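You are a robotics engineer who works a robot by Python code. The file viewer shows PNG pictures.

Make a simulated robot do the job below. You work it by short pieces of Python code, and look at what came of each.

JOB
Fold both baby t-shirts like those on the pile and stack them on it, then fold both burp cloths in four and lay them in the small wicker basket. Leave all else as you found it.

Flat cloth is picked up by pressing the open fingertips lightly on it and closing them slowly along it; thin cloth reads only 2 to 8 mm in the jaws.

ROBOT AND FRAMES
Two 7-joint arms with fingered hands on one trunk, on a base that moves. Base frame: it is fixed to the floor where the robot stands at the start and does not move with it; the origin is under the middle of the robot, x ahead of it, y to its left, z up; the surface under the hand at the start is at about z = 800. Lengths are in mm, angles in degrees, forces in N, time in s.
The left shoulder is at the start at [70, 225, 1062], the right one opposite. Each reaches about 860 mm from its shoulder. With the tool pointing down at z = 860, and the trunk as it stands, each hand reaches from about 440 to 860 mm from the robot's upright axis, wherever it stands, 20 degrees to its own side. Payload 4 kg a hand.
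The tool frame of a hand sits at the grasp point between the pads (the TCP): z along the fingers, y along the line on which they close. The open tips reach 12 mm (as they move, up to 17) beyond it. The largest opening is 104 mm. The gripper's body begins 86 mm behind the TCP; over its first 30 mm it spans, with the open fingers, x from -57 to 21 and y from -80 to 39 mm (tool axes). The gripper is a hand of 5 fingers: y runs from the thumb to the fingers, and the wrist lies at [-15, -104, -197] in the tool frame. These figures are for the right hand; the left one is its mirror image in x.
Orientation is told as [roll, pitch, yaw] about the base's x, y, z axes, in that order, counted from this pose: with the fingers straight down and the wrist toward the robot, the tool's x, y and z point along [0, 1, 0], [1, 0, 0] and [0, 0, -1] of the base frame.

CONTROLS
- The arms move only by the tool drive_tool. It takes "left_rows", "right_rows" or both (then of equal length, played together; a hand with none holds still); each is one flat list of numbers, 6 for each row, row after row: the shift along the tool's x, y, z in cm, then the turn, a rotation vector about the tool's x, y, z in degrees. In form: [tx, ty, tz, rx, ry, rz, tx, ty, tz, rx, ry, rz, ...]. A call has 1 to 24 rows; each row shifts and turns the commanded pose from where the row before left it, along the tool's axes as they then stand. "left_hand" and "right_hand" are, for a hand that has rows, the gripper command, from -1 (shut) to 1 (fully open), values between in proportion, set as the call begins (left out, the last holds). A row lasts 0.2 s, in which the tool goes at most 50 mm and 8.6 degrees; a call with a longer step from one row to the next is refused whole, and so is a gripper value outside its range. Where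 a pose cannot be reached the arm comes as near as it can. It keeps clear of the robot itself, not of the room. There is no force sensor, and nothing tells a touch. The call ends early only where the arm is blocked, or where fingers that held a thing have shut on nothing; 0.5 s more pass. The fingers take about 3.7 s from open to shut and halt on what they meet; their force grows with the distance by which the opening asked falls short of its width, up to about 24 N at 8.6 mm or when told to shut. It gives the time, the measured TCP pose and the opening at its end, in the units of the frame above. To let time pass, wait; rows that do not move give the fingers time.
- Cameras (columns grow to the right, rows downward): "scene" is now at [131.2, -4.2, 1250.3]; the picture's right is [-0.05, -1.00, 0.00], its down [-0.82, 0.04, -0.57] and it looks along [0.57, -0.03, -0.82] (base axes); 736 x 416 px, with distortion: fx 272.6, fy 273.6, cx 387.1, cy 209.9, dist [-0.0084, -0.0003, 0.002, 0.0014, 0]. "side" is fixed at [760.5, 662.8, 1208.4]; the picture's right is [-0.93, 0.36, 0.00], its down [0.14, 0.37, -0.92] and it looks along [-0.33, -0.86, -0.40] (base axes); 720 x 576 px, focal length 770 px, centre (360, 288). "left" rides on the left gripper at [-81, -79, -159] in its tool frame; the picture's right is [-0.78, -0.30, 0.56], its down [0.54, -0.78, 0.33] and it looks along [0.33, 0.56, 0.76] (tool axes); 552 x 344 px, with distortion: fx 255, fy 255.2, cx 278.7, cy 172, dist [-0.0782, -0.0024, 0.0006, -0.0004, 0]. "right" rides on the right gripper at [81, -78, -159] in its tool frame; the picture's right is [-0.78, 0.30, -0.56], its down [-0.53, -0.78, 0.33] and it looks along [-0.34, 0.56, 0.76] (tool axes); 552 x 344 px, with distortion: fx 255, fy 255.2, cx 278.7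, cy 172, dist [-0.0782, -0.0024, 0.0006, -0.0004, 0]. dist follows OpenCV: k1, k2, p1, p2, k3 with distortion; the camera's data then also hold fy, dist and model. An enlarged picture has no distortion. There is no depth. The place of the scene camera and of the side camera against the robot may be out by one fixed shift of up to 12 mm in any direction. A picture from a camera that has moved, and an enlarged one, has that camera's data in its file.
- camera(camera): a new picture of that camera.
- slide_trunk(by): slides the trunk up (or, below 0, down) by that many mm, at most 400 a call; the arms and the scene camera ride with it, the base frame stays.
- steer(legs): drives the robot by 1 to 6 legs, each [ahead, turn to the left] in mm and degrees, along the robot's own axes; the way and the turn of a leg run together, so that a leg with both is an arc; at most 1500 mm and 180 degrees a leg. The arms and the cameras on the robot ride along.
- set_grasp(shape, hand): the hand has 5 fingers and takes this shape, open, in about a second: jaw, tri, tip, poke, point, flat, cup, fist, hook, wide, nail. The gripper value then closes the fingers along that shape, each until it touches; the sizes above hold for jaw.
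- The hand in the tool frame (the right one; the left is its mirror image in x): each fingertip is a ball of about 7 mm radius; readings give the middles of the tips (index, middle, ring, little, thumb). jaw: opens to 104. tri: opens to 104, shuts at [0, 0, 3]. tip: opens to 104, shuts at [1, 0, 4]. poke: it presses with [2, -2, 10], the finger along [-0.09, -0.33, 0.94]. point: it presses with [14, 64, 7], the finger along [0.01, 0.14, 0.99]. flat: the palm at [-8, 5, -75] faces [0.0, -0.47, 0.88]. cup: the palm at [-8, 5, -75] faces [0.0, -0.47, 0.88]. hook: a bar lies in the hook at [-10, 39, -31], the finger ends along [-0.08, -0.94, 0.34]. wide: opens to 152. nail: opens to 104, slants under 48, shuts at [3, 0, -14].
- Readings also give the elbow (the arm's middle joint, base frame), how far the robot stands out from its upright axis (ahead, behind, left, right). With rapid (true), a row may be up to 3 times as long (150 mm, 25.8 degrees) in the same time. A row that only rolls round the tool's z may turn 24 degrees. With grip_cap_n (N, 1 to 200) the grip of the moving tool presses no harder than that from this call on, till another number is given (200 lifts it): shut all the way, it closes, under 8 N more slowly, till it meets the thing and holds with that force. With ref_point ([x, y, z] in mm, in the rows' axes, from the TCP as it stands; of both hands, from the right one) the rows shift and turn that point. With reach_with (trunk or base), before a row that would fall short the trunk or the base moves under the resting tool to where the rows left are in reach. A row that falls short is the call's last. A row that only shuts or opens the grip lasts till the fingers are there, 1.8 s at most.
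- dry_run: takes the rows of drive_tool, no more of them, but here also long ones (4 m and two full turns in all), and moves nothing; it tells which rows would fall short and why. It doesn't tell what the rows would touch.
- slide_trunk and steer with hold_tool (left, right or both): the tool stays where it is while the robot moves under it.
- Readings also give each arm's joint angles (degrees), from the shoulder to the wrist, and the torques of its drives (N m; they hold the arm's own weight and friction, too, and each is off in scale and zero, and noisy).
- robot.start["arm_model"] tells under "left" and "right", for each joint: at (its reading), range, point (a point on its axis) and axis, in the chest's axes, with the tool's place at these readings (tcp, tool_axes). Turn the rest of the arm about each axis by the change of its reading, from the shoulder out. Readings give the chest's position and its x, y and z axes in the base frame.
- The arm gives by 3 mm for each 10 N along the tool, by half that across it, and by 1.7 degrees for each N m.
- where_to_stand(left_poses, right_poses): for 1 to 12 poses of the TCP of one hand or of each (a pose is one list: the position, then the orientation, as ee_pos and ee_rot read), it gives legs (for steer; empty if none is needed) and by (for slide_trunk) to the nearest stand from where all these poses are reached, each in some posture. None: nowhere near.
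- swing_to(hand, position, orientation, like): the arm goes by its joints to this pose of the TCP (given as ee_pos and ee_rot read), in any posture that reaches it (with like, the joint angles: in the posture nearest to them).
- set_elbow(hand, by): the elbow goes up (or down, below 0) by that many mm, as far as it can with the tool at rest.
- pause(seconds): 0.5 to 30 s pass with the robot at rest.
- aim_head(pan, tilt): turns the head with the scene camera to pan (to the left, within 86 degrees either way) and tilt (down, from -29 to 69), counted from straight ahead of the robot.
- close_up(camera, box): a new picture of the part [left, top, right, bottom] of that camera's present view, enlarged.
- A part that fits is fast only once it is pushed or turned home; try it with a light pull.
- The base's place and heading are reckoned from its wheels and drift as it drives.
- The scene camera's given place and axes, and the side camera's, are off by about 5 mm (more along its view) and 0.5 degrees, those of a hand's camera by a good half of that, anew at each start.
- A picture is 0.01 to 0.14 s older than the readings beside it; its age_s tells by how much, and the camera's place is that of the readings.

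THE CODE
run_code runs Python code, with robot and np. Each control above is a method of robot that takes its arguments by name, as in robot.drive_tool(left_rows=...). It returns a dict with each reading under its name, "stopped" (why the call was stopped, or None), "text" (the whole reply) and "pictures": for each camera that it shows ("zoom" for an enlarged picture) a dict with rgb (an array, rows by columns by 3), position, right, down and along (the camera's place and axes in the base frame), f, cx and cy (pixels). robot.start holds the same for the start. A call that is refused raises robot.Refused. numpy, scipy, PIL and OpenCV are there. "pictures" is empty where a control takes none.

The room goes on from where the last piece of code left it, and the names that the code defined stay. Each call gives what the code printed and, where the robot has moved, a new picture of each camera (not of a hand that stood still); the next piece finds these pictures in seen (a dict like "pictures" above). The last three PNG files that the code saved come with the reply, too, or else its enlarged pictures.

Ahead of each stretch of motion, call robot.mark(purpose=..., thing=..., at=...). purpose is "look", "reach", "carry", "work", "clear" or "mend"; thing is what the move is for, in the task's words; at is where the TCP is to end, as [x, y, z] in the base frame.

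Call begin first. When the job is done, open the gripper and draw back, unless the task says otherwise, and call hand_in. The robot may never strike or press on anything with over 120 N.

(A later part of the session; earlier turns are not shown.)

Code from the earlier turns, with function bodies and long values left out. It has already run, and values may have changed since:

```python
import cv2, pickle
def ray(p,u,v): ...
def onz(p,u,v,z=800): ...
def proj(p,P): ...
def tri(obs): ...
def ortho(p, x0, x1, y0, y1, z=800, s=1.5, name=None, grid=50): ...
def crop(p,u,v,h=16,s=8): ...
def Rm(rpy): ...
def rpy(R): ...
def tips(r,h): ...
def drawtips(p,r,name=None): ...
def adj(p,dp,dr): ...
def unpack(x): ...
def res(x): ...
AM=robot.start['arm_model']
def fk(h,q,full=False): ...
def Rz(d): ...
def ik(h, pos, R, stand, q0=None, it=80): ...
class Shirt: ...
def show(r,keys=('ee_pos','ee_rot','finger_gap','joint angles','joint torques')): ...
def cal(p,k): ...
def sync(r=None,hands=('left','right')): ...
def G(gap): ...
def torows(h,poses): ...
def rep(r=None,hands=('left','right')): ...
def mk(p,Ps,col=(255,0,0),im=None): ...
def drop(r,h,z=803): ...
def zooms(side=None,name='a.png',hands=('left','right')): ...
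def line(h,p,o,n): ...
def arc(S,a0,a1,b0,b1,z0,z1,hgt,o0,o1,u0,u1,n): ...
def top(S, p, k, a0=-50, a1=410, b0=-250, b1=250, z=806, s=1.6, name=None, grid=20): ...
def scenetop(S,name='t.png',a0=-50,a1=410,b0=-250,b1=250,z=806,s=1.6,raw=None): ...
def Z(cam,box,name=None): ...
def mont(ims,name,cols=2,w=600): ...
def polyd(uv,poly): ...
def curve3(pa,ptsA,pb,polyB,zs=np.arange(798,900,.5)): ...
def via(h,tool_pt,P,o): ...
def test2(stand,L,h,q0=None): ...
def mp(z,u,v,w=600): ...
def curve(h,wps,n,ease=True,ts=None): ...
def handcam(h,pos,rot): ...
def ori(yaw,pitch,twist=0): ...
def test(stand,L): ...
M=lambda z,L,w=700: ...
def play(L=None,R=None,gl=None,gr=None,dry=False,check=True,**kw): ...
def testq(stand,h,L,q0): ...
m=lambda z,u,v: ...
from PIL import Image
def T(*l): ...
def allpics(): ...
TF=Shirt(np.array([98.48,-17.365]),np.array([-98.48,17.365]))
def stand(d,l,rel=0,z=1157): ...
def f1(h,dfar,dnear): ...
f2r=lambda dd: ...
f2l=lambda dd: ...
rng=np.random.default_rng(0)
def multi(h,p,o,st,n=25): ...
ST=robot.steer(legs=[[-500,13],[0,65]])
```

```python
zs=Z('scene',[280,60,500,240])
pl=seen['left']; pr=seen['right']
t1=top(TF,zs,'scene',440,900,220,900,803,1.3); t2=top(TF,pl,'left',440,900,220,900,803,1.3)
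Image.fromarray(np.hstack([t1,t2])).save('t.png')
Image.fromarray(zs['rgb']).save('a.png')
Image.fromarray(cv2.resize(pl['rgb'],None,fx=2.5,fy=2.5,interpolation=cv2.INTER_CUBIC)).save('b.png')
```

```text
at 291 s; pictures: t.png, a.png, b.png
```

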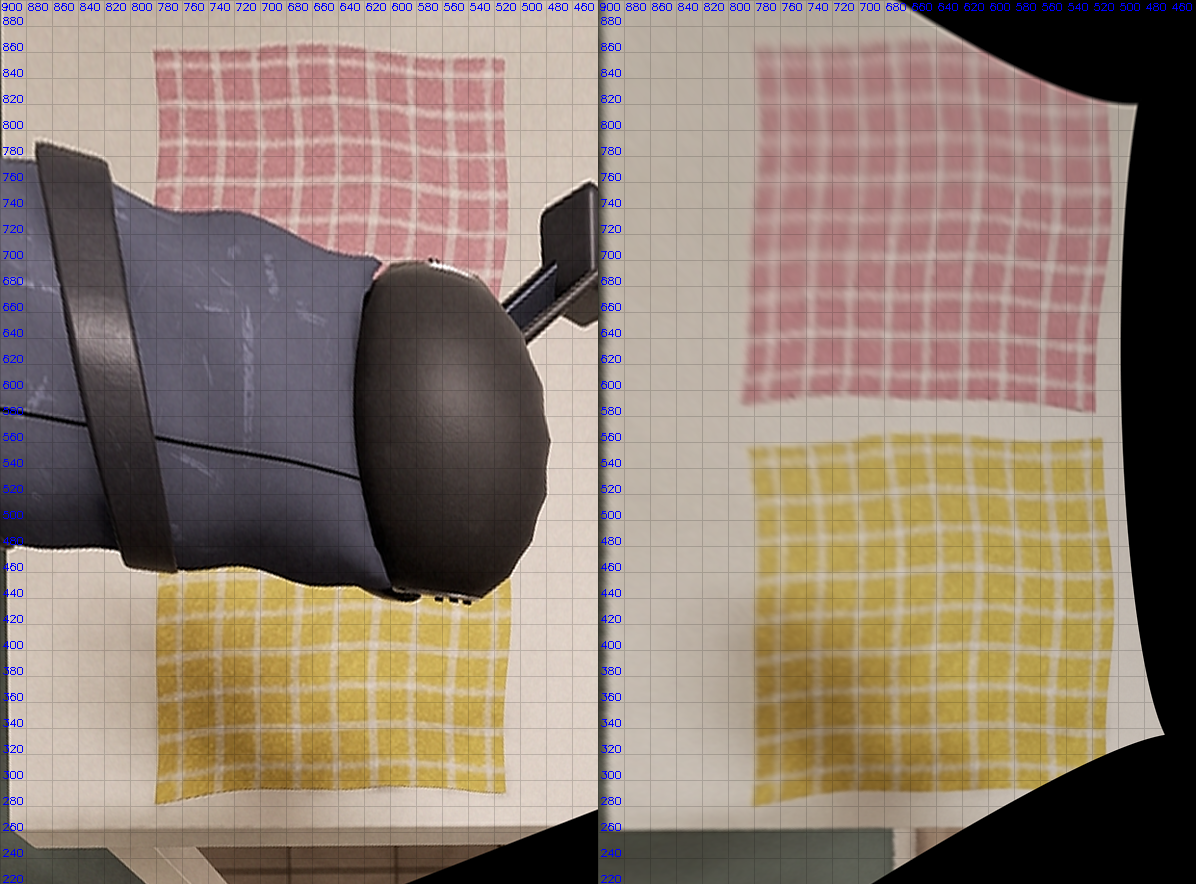

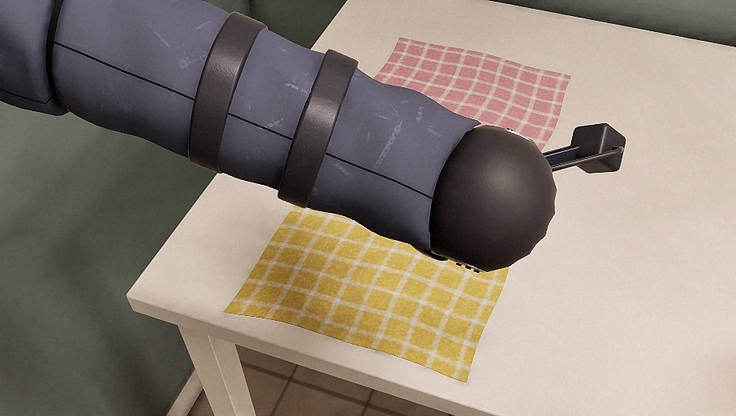

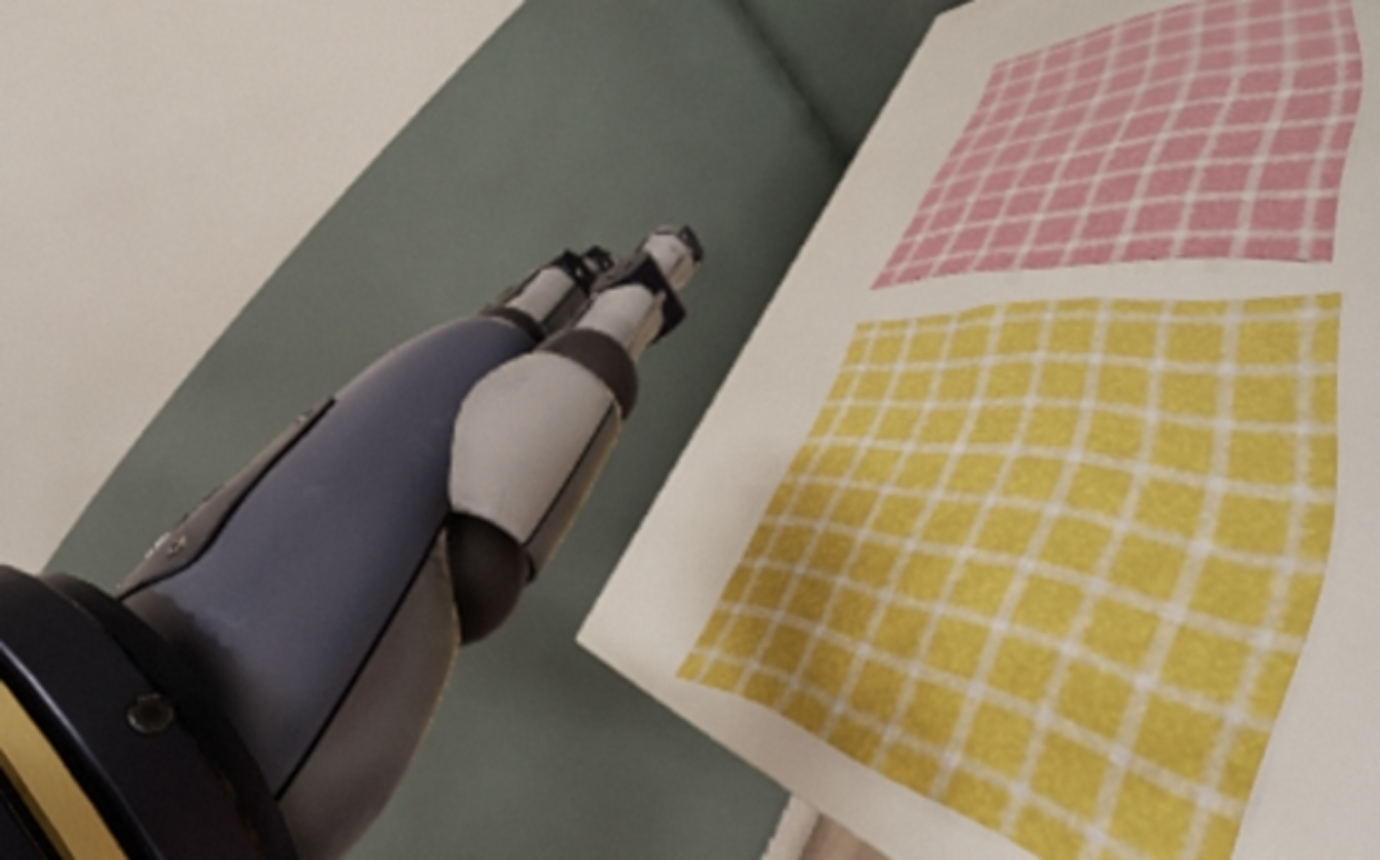

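```python
oy=ori(-10.8,0,0)
robot.mark(purpose='reach',thing='yellow burp cloth',at=list(TF.P(762,542,812)))
ST=robot.set_grasp(shape='jaw',hand='left'); sync()
Lw=curve('left',[(TF.P(720,470,925),ori(5,-6,0)),(TF.P(762,542,845),oy)],14)
Rw=curve('right',[(TF.P(420,470,930),ori(-9,0,0)),(TF.P(534,548,845),oy)],len(Lw))
print(len(Lw),len(Rw))
play(L=Lw,R=Rw,gl=30,gr=30,grip_cap_n=200); rep()
print(TF.ab(np.array(ST['left_elbow'])),ST['stands out'])
pl=robot.camera(camera='left')['pictures']['left']; pr=robot.camera(camera='right')['pictures']['right']
t1=top(TF,pl,'left',660,830,460,640,802,3.5,grid=10); t2=top(TF,pr,'right',470,640,460,640,802,3.5,grid=10)
Image.fromarray(np.hstack([t1,t2])).save('t.png')
```

```text
14 14
t 296.3 stopped None chest [-100.5, 479.6, 1156.6]
left [666.2, 658.1, 844.6] [-0.3, -0.1, -10.7] err [ 0.1  1.8 -0.4] gap 31.5
   tips [[-6.0, 21.6, 4.4], [10.7, 21.8, 3.1], [28.5, 23.6, -1.1], [42.7, 24.6, -12.1], [-0.1, -22.9, 3.8]] low z [833.3 834.5 838.6 849.5 833.8]
   q [82.3, 13.8, -99.7, 37.6, 85.4, -40.7, 15.4] tau [21.86, -0.69, 5.06, -0.78, -0.06, 0.65, -0.02]
right [632.3, 431.5, 844.7] [0.1, 0.2, -10.9] err [-0.1  0.8 -0.3] gap 30.8
   tips [[5.8, 21.9, 4.2], [-10.5, 23.1, 4.2], [-27.1, 22.6, -0.9], [-43.1, 25.1, -13.4], [-0.6, -23.4, 3.4]] low z [833.4 833.4 838.5 850.9 834.4]
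   q [87.8, 10.0, -110.6, 55.0, -116.9, 55.9, -105.4] tau [20.98, 0.21, 5.65, -1.4, -0.73, -0.27, -0.08]
[819.20544558 136.82265137] [840.0, 270.0, 350.0, 340.0]
at 296 s; pictures: scene, right, left, side, t.png
```

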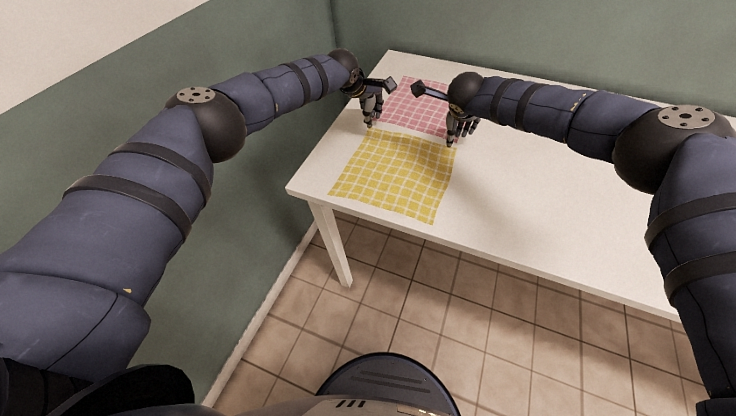

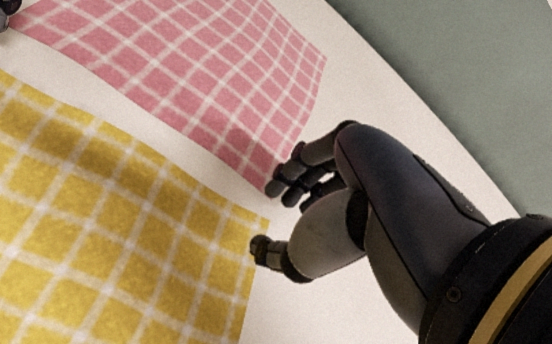

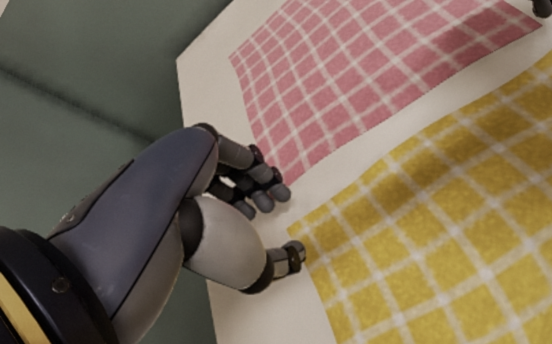

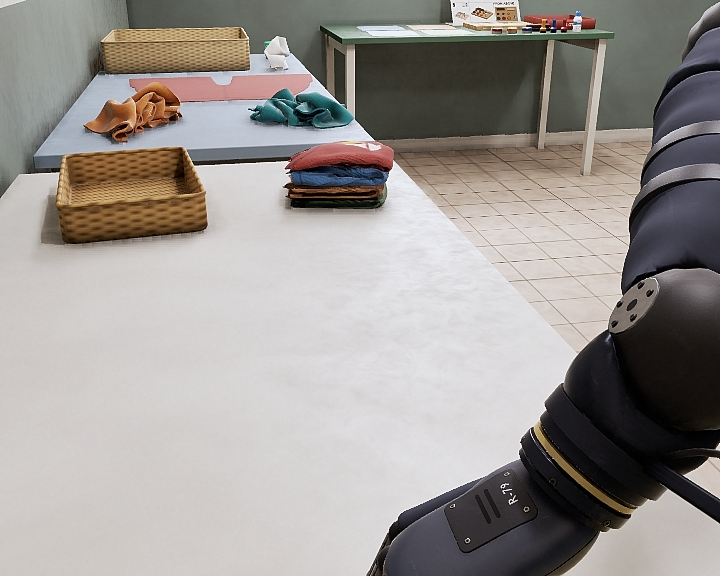

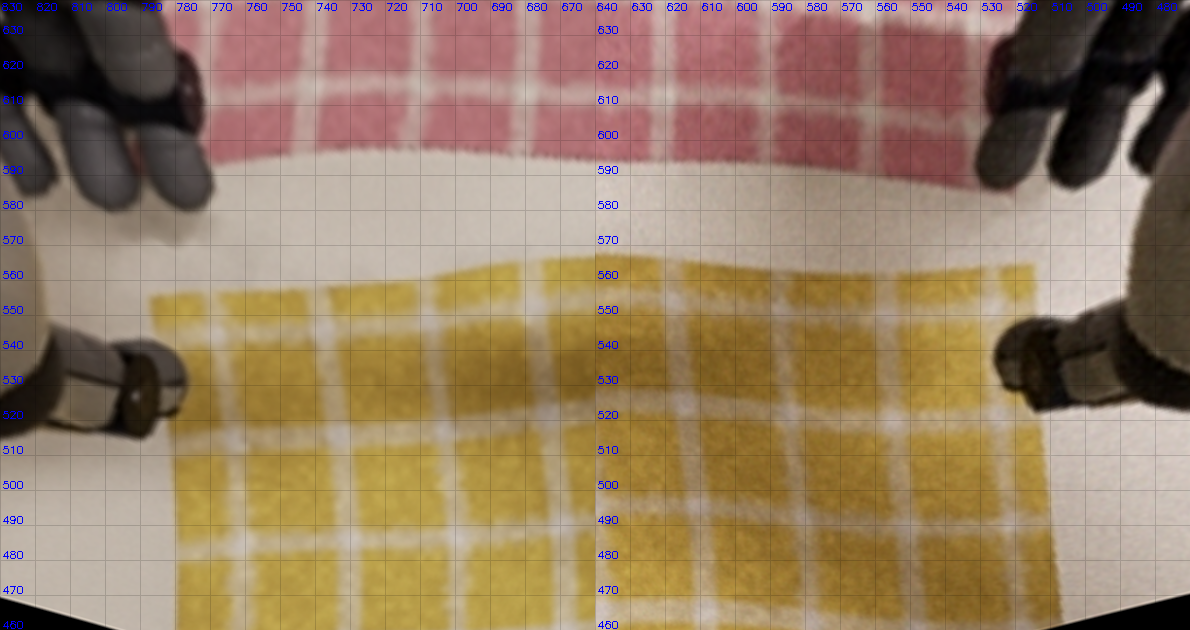

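```python
robot.mark(purpose='reach',thing='yellow burp cloth',at=list(TF.P(762,543,811)))
play(L=curve('left',[(TF.P(762,543,811),oy)],5),R=curve('right',[(TF.P(537,548,811),oy)],5)); rep()
pl=robot.camera(camera='left')['pictures']['left']; pr=robot.camera(camera='right')['pictures']['right']
zl=Z('left',[210,150,370,290]); zr=Z('right',[190,150,350,290])
mont([zl,zr],'m.png',2,600)
```

```text
t 297.9 stopped None chest [-101.0, 479.8, 1156.6]
left [667.0, 658.2, 811.9] [-0.3, -0.1, -10.7] err [-0.1  2.1  0.9] gap 31.5
   tips [[-6.0, 21.6, 4.4], [10.7, 21.8, 3.1], [28.5, 23.6, -1.1], [42.7, 24.6, -12.1], [-0.1, -22.9, 3.8]] low z [800.6 801.8 805.9 816.8 801.1]
   q [78.4, 11.0, -97.9, 31.3, 86.0, -38.3, 11.3] tau [21.61, -1.28, 3.65, -0.01, -0.1, 0.66, 0.01]
right [632.9, 434.0, 811.7] [0.2, 0.2, -10.9] err [-0.   0.3  0.7] gap 31.2
   tips [[5.8, 21.9, 4.2], [-10.5, 23.1, 4.2], [-27.1, 22.6, -0.9], [-43.1, 25.1, -13.4], [-0.6, -23.4, 3.4]] low z [800.4 800.4 805.4 817.9 801.4]
   q [84.2, 8.0, -111.5, 50.9, -118.3, 53.0, -104.9] tau [19.3, -0.57, 5.24, -1.58, -0.52, -0.16, -0.11]
at 298 s; pictures: scene, right, left, side, m.png
```

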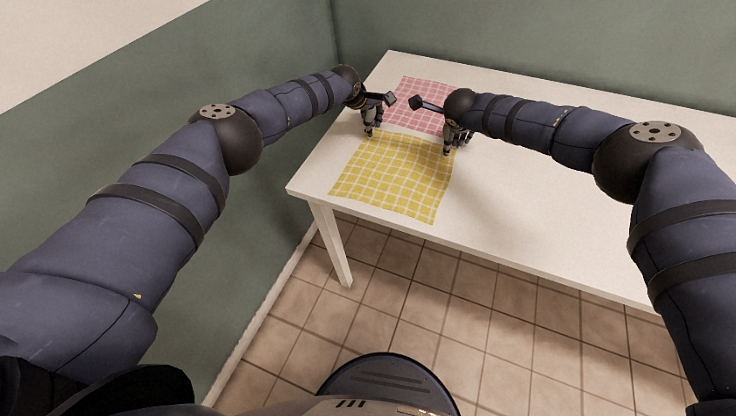

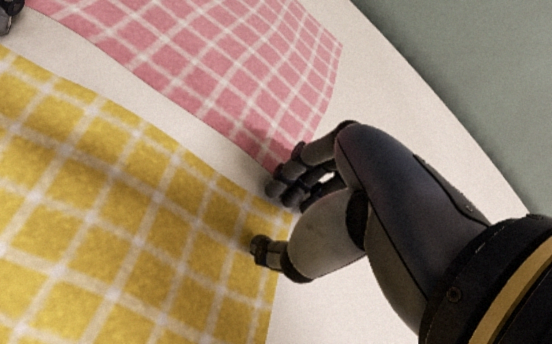

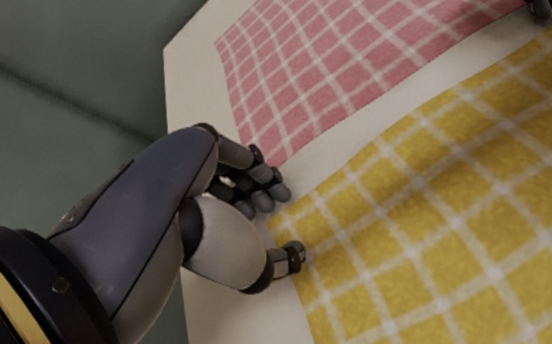

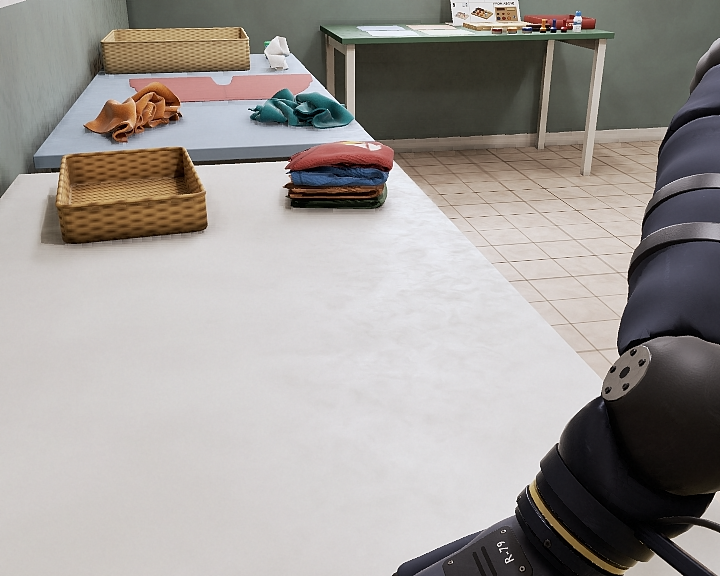

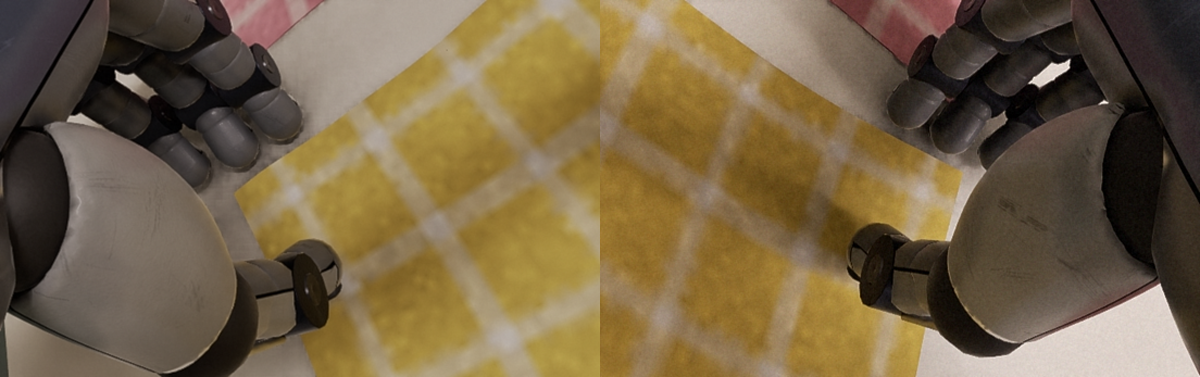

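```python
robot.mark(purpose='work',thing='yellow burp cloth',at=list(TF.P(762,310,820)))
Lw=line('left',TF.P(762,529,810.7),oy,6); Rw=line('right',TF.P(537,534,810.7),oy,6)
Lw+=Lw[-1:]*2; Rw+=Rw[-1:]*2
play(L=Lw,R=Rw,gl=0,gr=0); rep()
zl=Z('left',[210,150,370,290]); zr=Z('right',[190,150,350,290])
mont([zl,zr],'m.png',2,600)
```

```text
t 300.0 stopped None chest [-101.6, 479.6, 1156.0]
left [652.8, 659.5, 813.1] [-0.3, -0.2, -10.8] err [-0.5  0.9  2.4] gap 0.0
   tips [[-6.7, 0.7, 4.1], [11.4, 1.4, 5.7], [28.4, -0.1, 0.3], [41.9, 1.9, -12.1], [-0.1, -5.7, 3.8]] low z [802.  800.3 805.7 818.  802.3]
   q [80.9, 15.4, -104.0, 41.2, 84.7, -36.6, 19.6] tau [19.36, 0.03, 3.55, -0.86, -0.31, 0.44, -0.07]
right [619.1, 436.9, 812.1] [0.2, 0.2, -10.9] err [-0.   0.8  1.4] gap 0.0
   tips [[6.2, -0.8, 3.4], [-8.5, 1.8, 5.5], [-28.4, -0.4, 0.4], [-42.6, 1.0, -11.3], [0.3, -7.0, 2.1]] low z [801.7 799.6 804.6 816.2 803. ]
   q [85.1, 9.6, -112.1, 56.1, -120.1, 54.5, -101.0] tau [18.49, 0.42, 4.75, -1.38, -0.56, 0.14, -0.12]
at 301 s; pictures: scene, right, left, side, m.png
```

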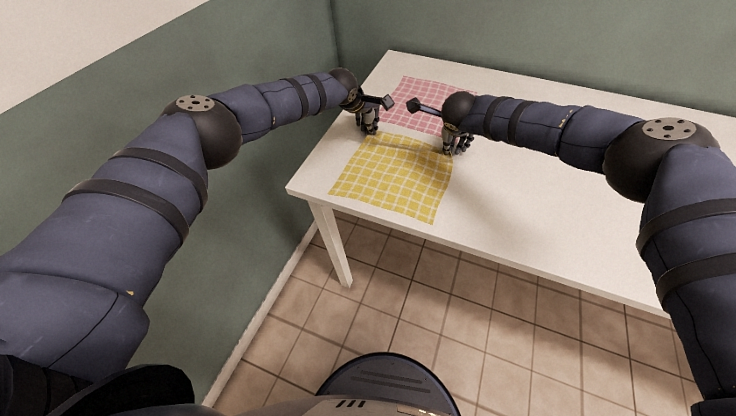

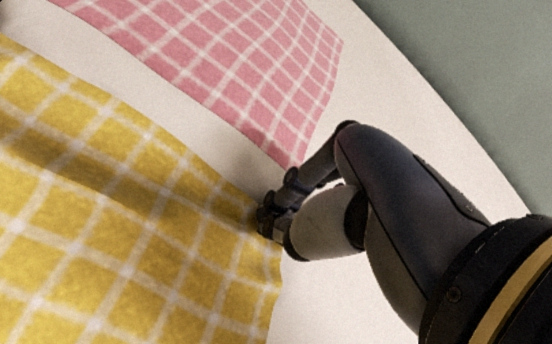

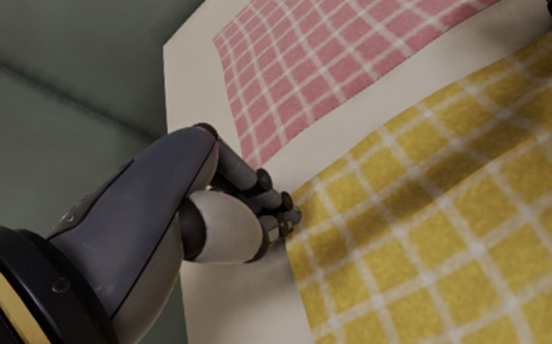

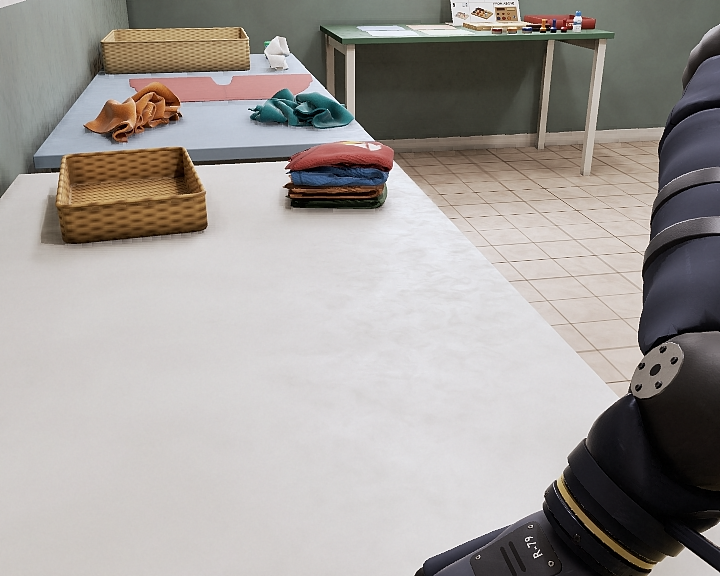

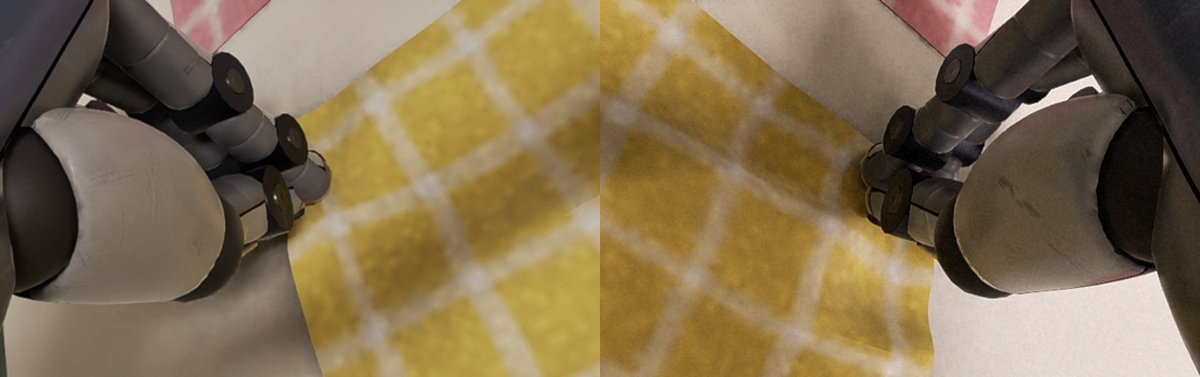

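```python
pl=seen['left']; pr=seen['right']
t1=top(TF,pl,'left',660,830,440,620,802,3.5,grid=10); t2=top(TF,pr,'right',470,640,440,620,802,3.5,grid=10)
Image.fromarray(np.hstack([t1,t2])).save('t.png')
a=Z('scene',[345,105,405,160]); b=Z('scene',[420,120,480,175])
zl=Z('left',[255,185,335,265]); zr=Z('right',[225,185,305,265])
mont([a,b,zl,zr],'m.png',2,650)
```

```text
at 305 s; pictures: t.png, m.png
```

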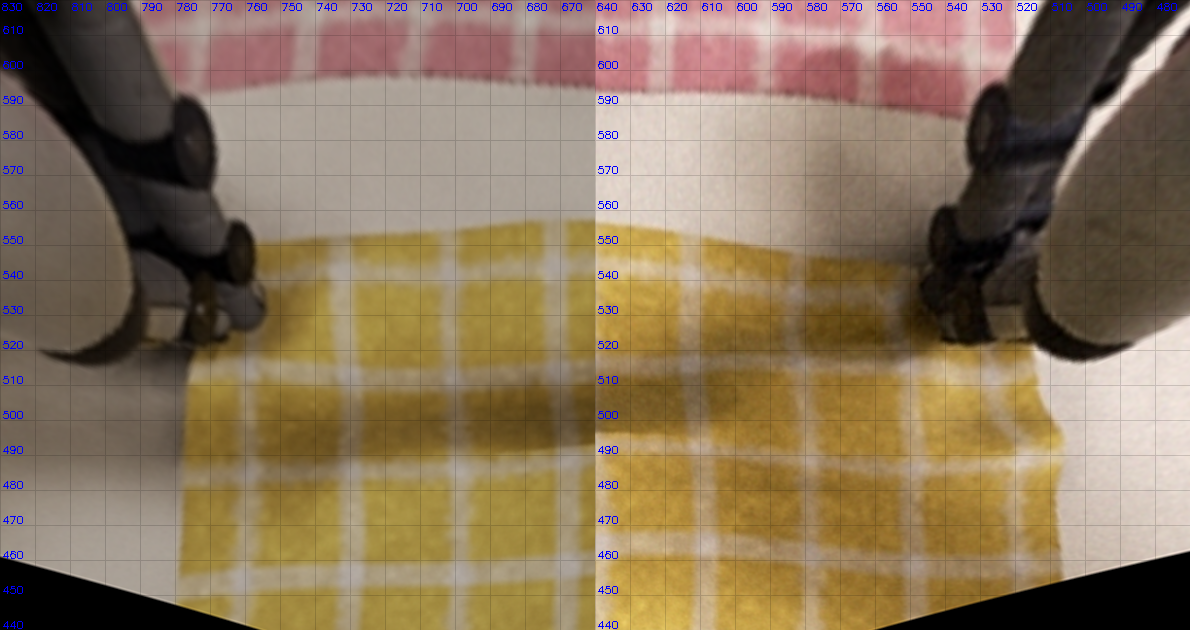

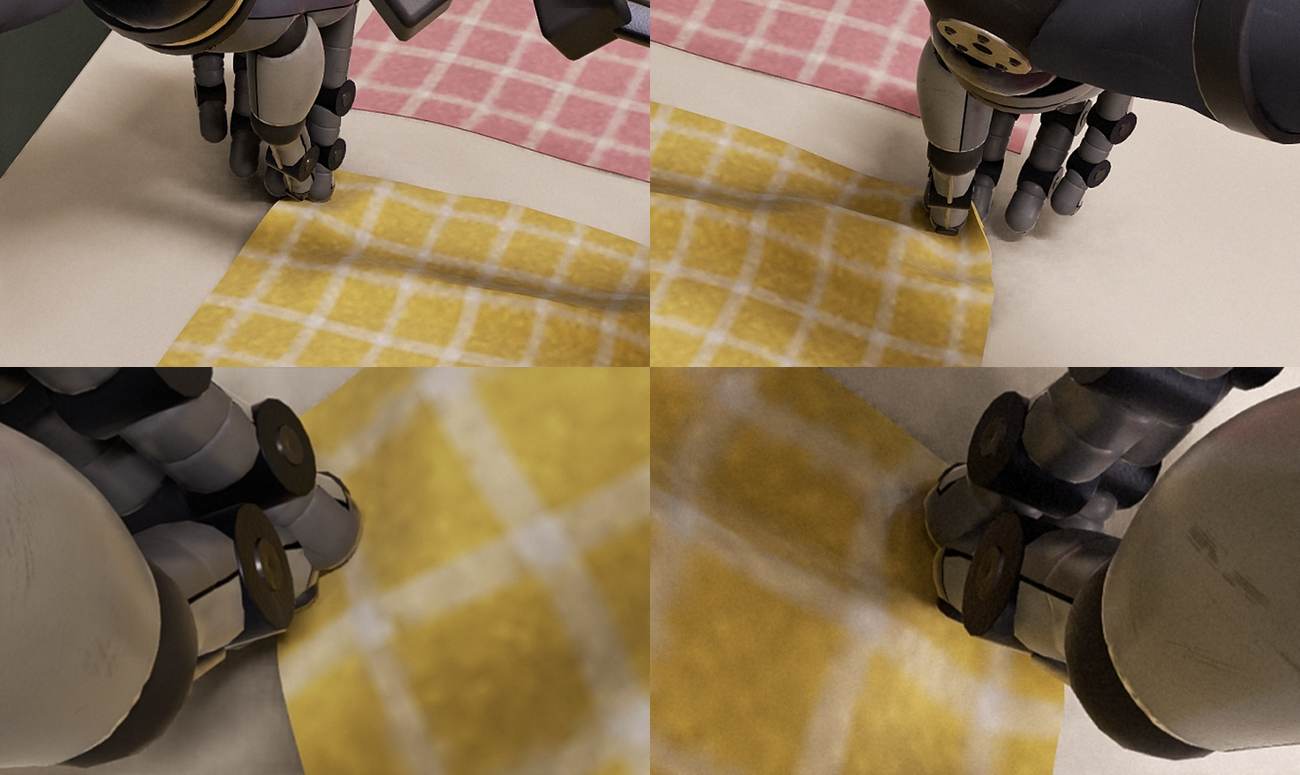

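```python
o2=ori(-10.8,-2,0)
play(L=curve('left',[(TF.P(762,525,838),o2)],4),R=curve('right',[(TF.P(537,530,838),o2)],4)); rep()
a=Z('scene',[335,95,405,160]); b=Z('scene',[415,110,485,175])
zl=Z('left',[230,160,370,300]); zr=Z('right',[190,160,330,300])
mont([a,b,zl,zr],'m.png',2,650)
```

```text
t 308.5 stopped None chest [-100.3, 479.7, 1156.0]
left [649.8, 661.6, 837.6] [0.1, -1.9, -10.6] err [ 0.5  2.3 -0.4] gap 0.0
   tips [[-7.4, 5.2, 4.7], [11.9, 1.4, 3.6], [27.8, 2.3, -0.5], [41.2, 5.6, -12.7], [0.6, -1.2, 0.4]] low z [826.1 827.1 831.2 843.6 830.2]
   q [84.1, 19.3, -105.3, 49.4, 79.9, -36.8, 26.8] tau [21.07, -0.95, 5.69, -1.35, -0.18, 0.67, -0.06]
right [616.1, 437.2, 838.0] [-0.1, -1.9, -11.0] err [0.9 0.4 0. ] gap 0.0
   tips [[5.8, -0.4, 2.9], [-6.6, 0.9, 4.9], [-28.4, -0.4, 0.4], [-42.6, 1.0, -11.3], [0.6, -6.3, 3.3]] low z [828.1 826.1 830.6 842.4 827.5]
   q [88.3, 11.5, -112.4, 62.0, -122.1, 57.1, -97.5] tau [19.56, -0.74, 5.89, -1.33, -0.77, -0.08, -0.03]
at 309 s; pictures: scene, right, left, side, m.png
```

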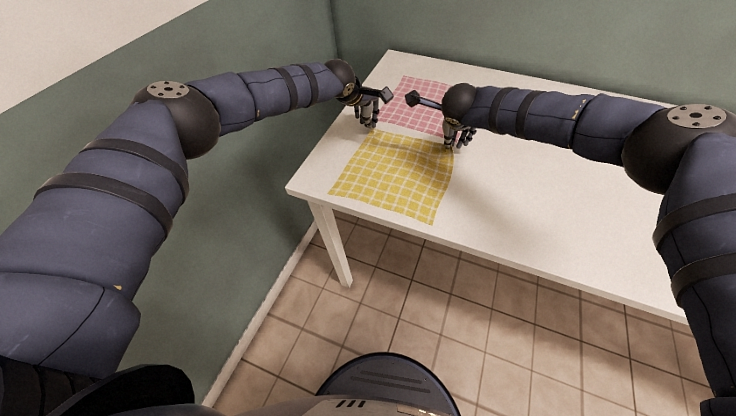

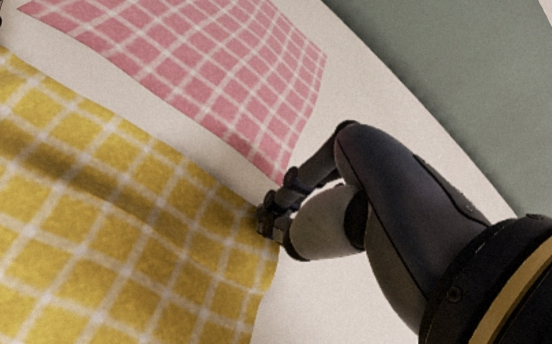

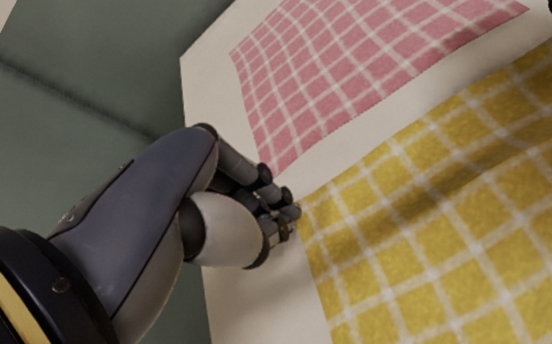

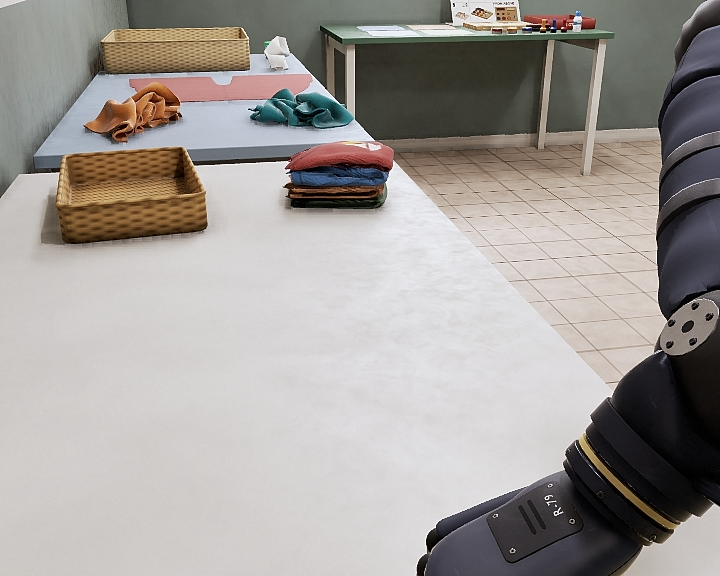

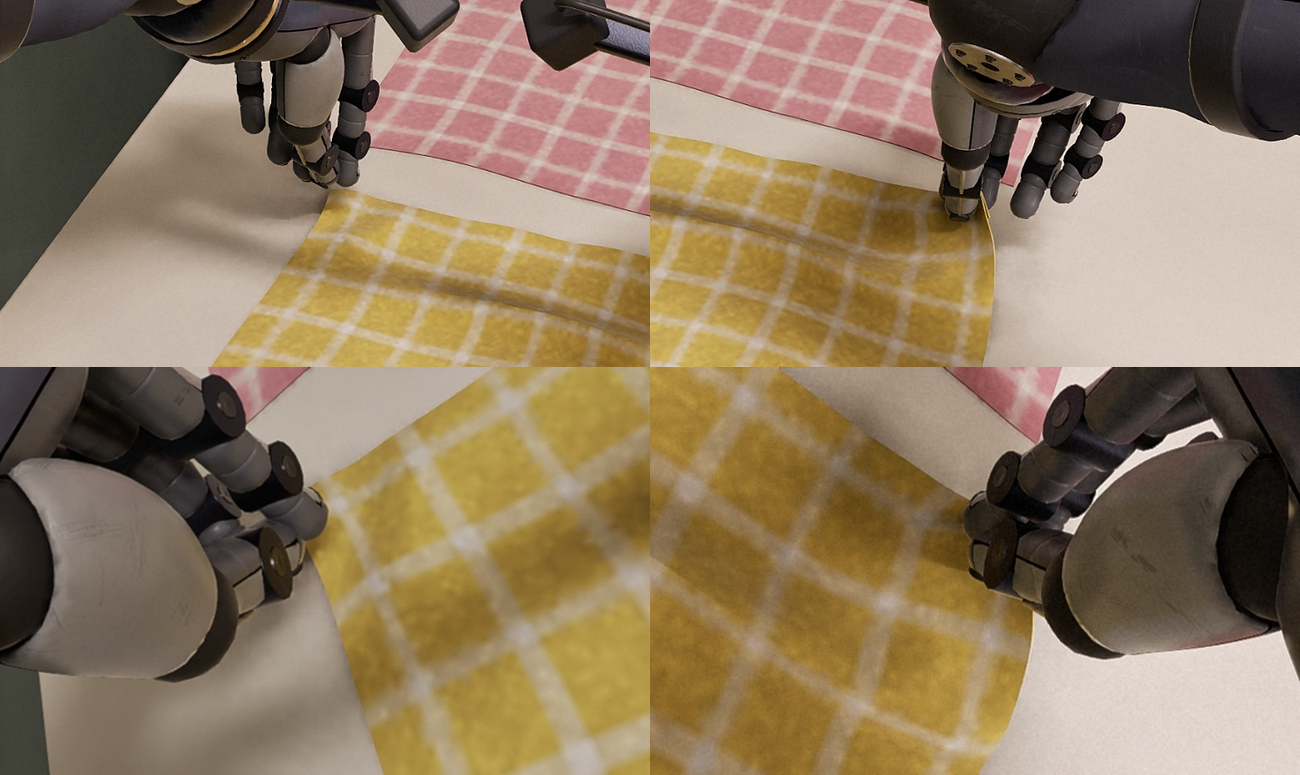

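```python
a=Z('scene',[352,115,392,150]); zl=Z('left',[265,175,365,275])
t1=top(TF,zl,'left',700,810,480,590,802,6,grid=10); t2=top(TF,a,'scene',700,810,480,590,802,6,grid=10)
mont([a,zl,t2,t1],'m.png',2,660)
```

```text
at 309 s; pictures: m.png
```

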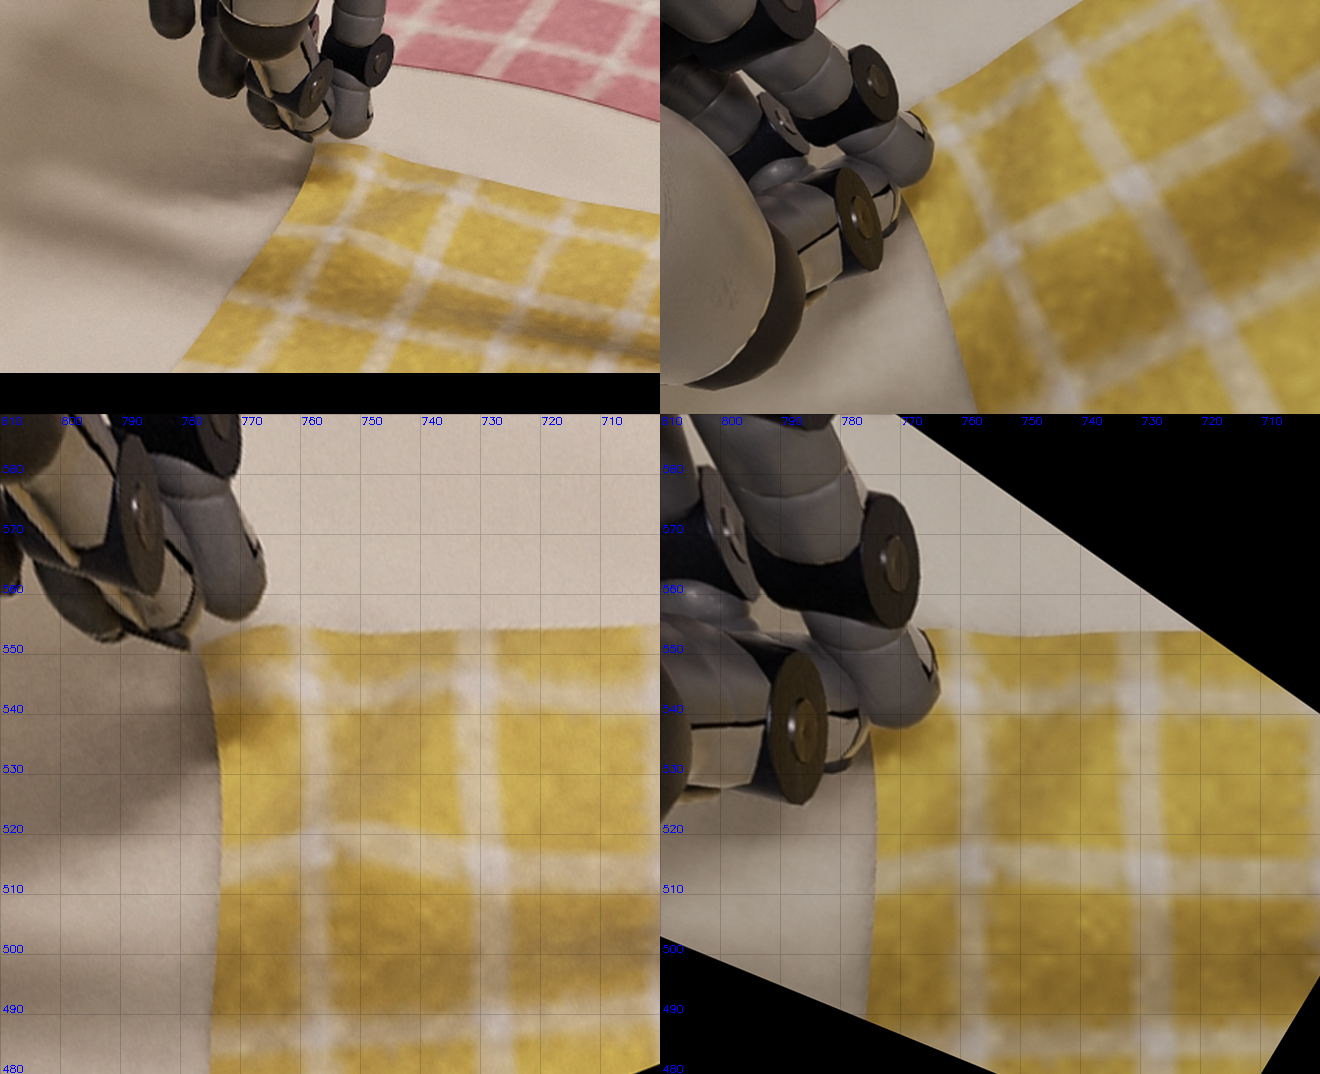

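```python
robot.mark(purpose='mend',thing='yellow burp cloth',at=list(TF.P(752,510,811)))
Lw=curve('left',[(TF.P(752,531,828),oy)],5)
Lw+=Lw[-1:]*3
play(L=Lw,gl=40)
play(L=curve('left',[(TF.P(752,531,810.5),oy)],4)); rep(hands=['left'])
zl=Z('left',[210,150,370,290])
Lw=line('left',TF.P(752,512,810.5),oy,8); Lw+=Lw[-1:]*2
play(L=Lw,gl=0); rep(hands=['left'])
a=Z('scene',[345,105,405,160]); zl2=Z('left',[230,160,370,300])
mont([zl,zl2,a],'m.png',2,650)
```

```text
t 311.5 stopped None chest [-101.0, 479.4, 1156.0]
left [654.2, 650.5, 812.1] [-0.3, -0.1, -10.6] err [0.7 2.1 1.6] gap 38.4
   tips [[-6.3, 27.7, 4.4], [11.2, 26.7, 3.7], [28.2, 26.7, 1.4], [42.6, 28.7, -11.9], [0.2, -29.6, 2.9]] low z [800.8 801.4 803.6 816.8 802.1]
   q [80.4, 14.3, -102.8, 40.4, 83.1, -37.2, 20.5] tau [20.02, -1.06, 4.36, -0.87, -0.13, 0.48, -0.07]
t 313.7 stopped None chest [-101.2, 479.5, 1156.0]
left [635.7, 653.1, 813.9] [-0.4, -0.3, -10.6] err [0.9 1.4 3.4] gap 0.0
   tips [[-8.0, 3.0, 4.8], [8.1, 0.3, 3.5], [28.7, -0.3, -0.4], [42.9, 2.6, -11.5], [-0.8, -9.3, 4.1]] low z [802.2 803.3 807.1 818.1 802.8]
   q [82.0, 19.1, -105.1, 50.6, 77.6, -36.9, 29.3] tau [18.01, -0.45, 4.17, -0.2, -0.06, 0.02, -0.09]
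at 314 s; pictures: scene, left, side, m.png
```

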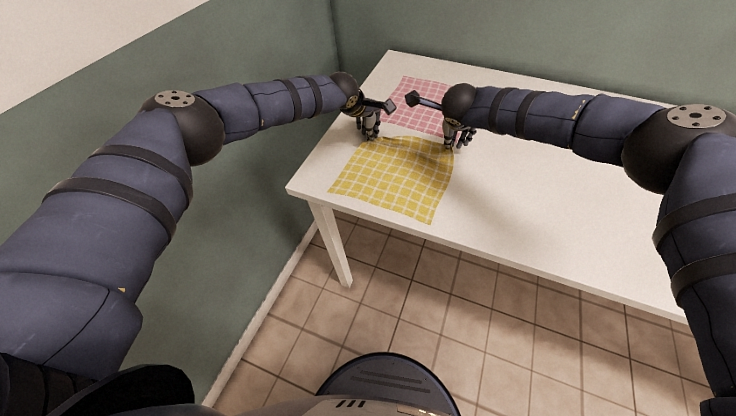

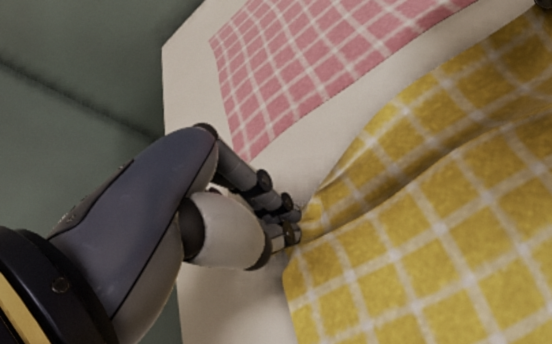

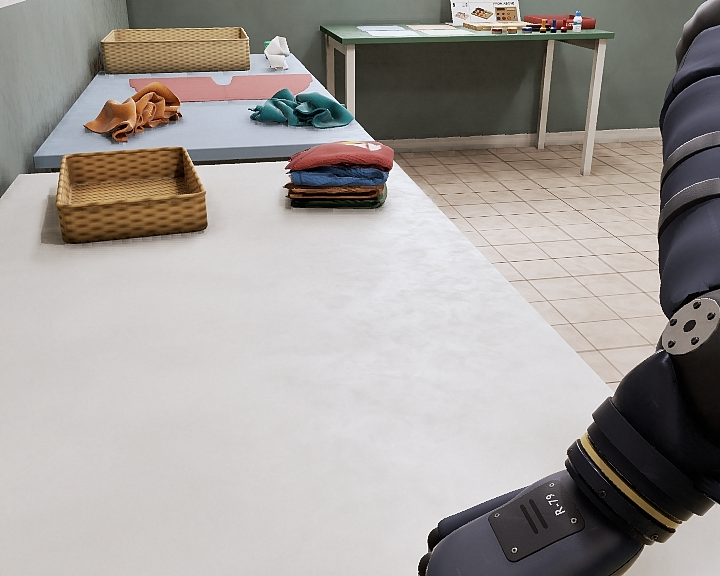

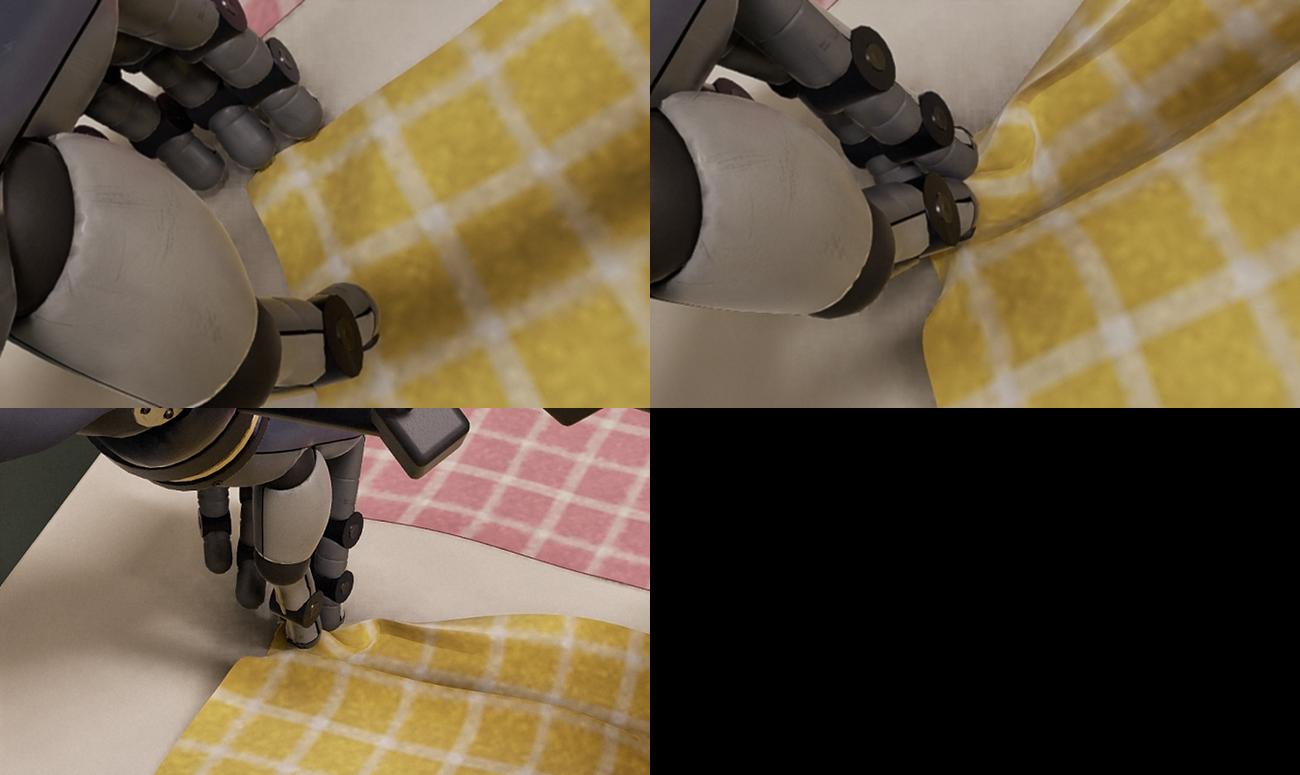

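```python
robot.mark(purpose='work',thing='yellow burp cloth',at=list(TF.P(762,305,822)))
o3=ori(-10.8,-8,0)
Lw=curve('left',[(TF.P(754,508,845),o2),(TF.P(758,478,895),o3)],7)
Rw=curve('right',[(TF.P(536,520,862),o2),(TF.P(534,486,895),o3)],len(Lw))
play(L=Lw,R=Rw); rep()
a=Z('scene',[320,95,490,235]); zl=Z('left',[230,160,400,320]); zr=Z('right',[160,160,330,320])
Image.fromarray(a['rgb']).save('a.png'); mont([zl,zr],'m.png',2,650)
```

```text
t 315.7 stopped None chest [-100.4, 479.9, 1156.6]
left [602.8, 666.1, 895.4] [-0.1, -8.0, -10.9] err [0.4 2.6 0.4] gap 0.0
   tips [[-7.5, 1.2, 3.7], [6.5, 0.2, 3.2], [28.7, -0.3, -0.4], [42.9, 2.6, -11.5], [-0.8, -9.3, 4.1]] low z [884.9 885.2 888.7 900.1 883. ]
   q [92.4, 32.7, -108.6, 77.3, 61.4, -37.8, 50.5] tau [19.16, -0.73, 7.66, -1.03, -0.4, 0.56, -0.04]
right [571.8, 442.3, 894.8] [0.0, -7.8, -10.8] err [ 0.5  0.8 -0.2] gap 0.0
   tips [[5.8, -0.4, 2.9], [-6.6, 0.9, 4.9], [-28.4, -0.4, 0.4], [-42.6, 1.0, -11.3], [0.6, -6.3, 3.3]] low z [884.9 883.1 887.3 899.1 883.7]
   q [96.6, 17.0, -114.3, 83.0, -129.2, 65.8, -83.6] tau [18.27, 0.16, 7.07, -1.61, -0.84, 0.09, -0.09]
at 316 s; pictures: scene, right, left, side, a.png, m.png
```

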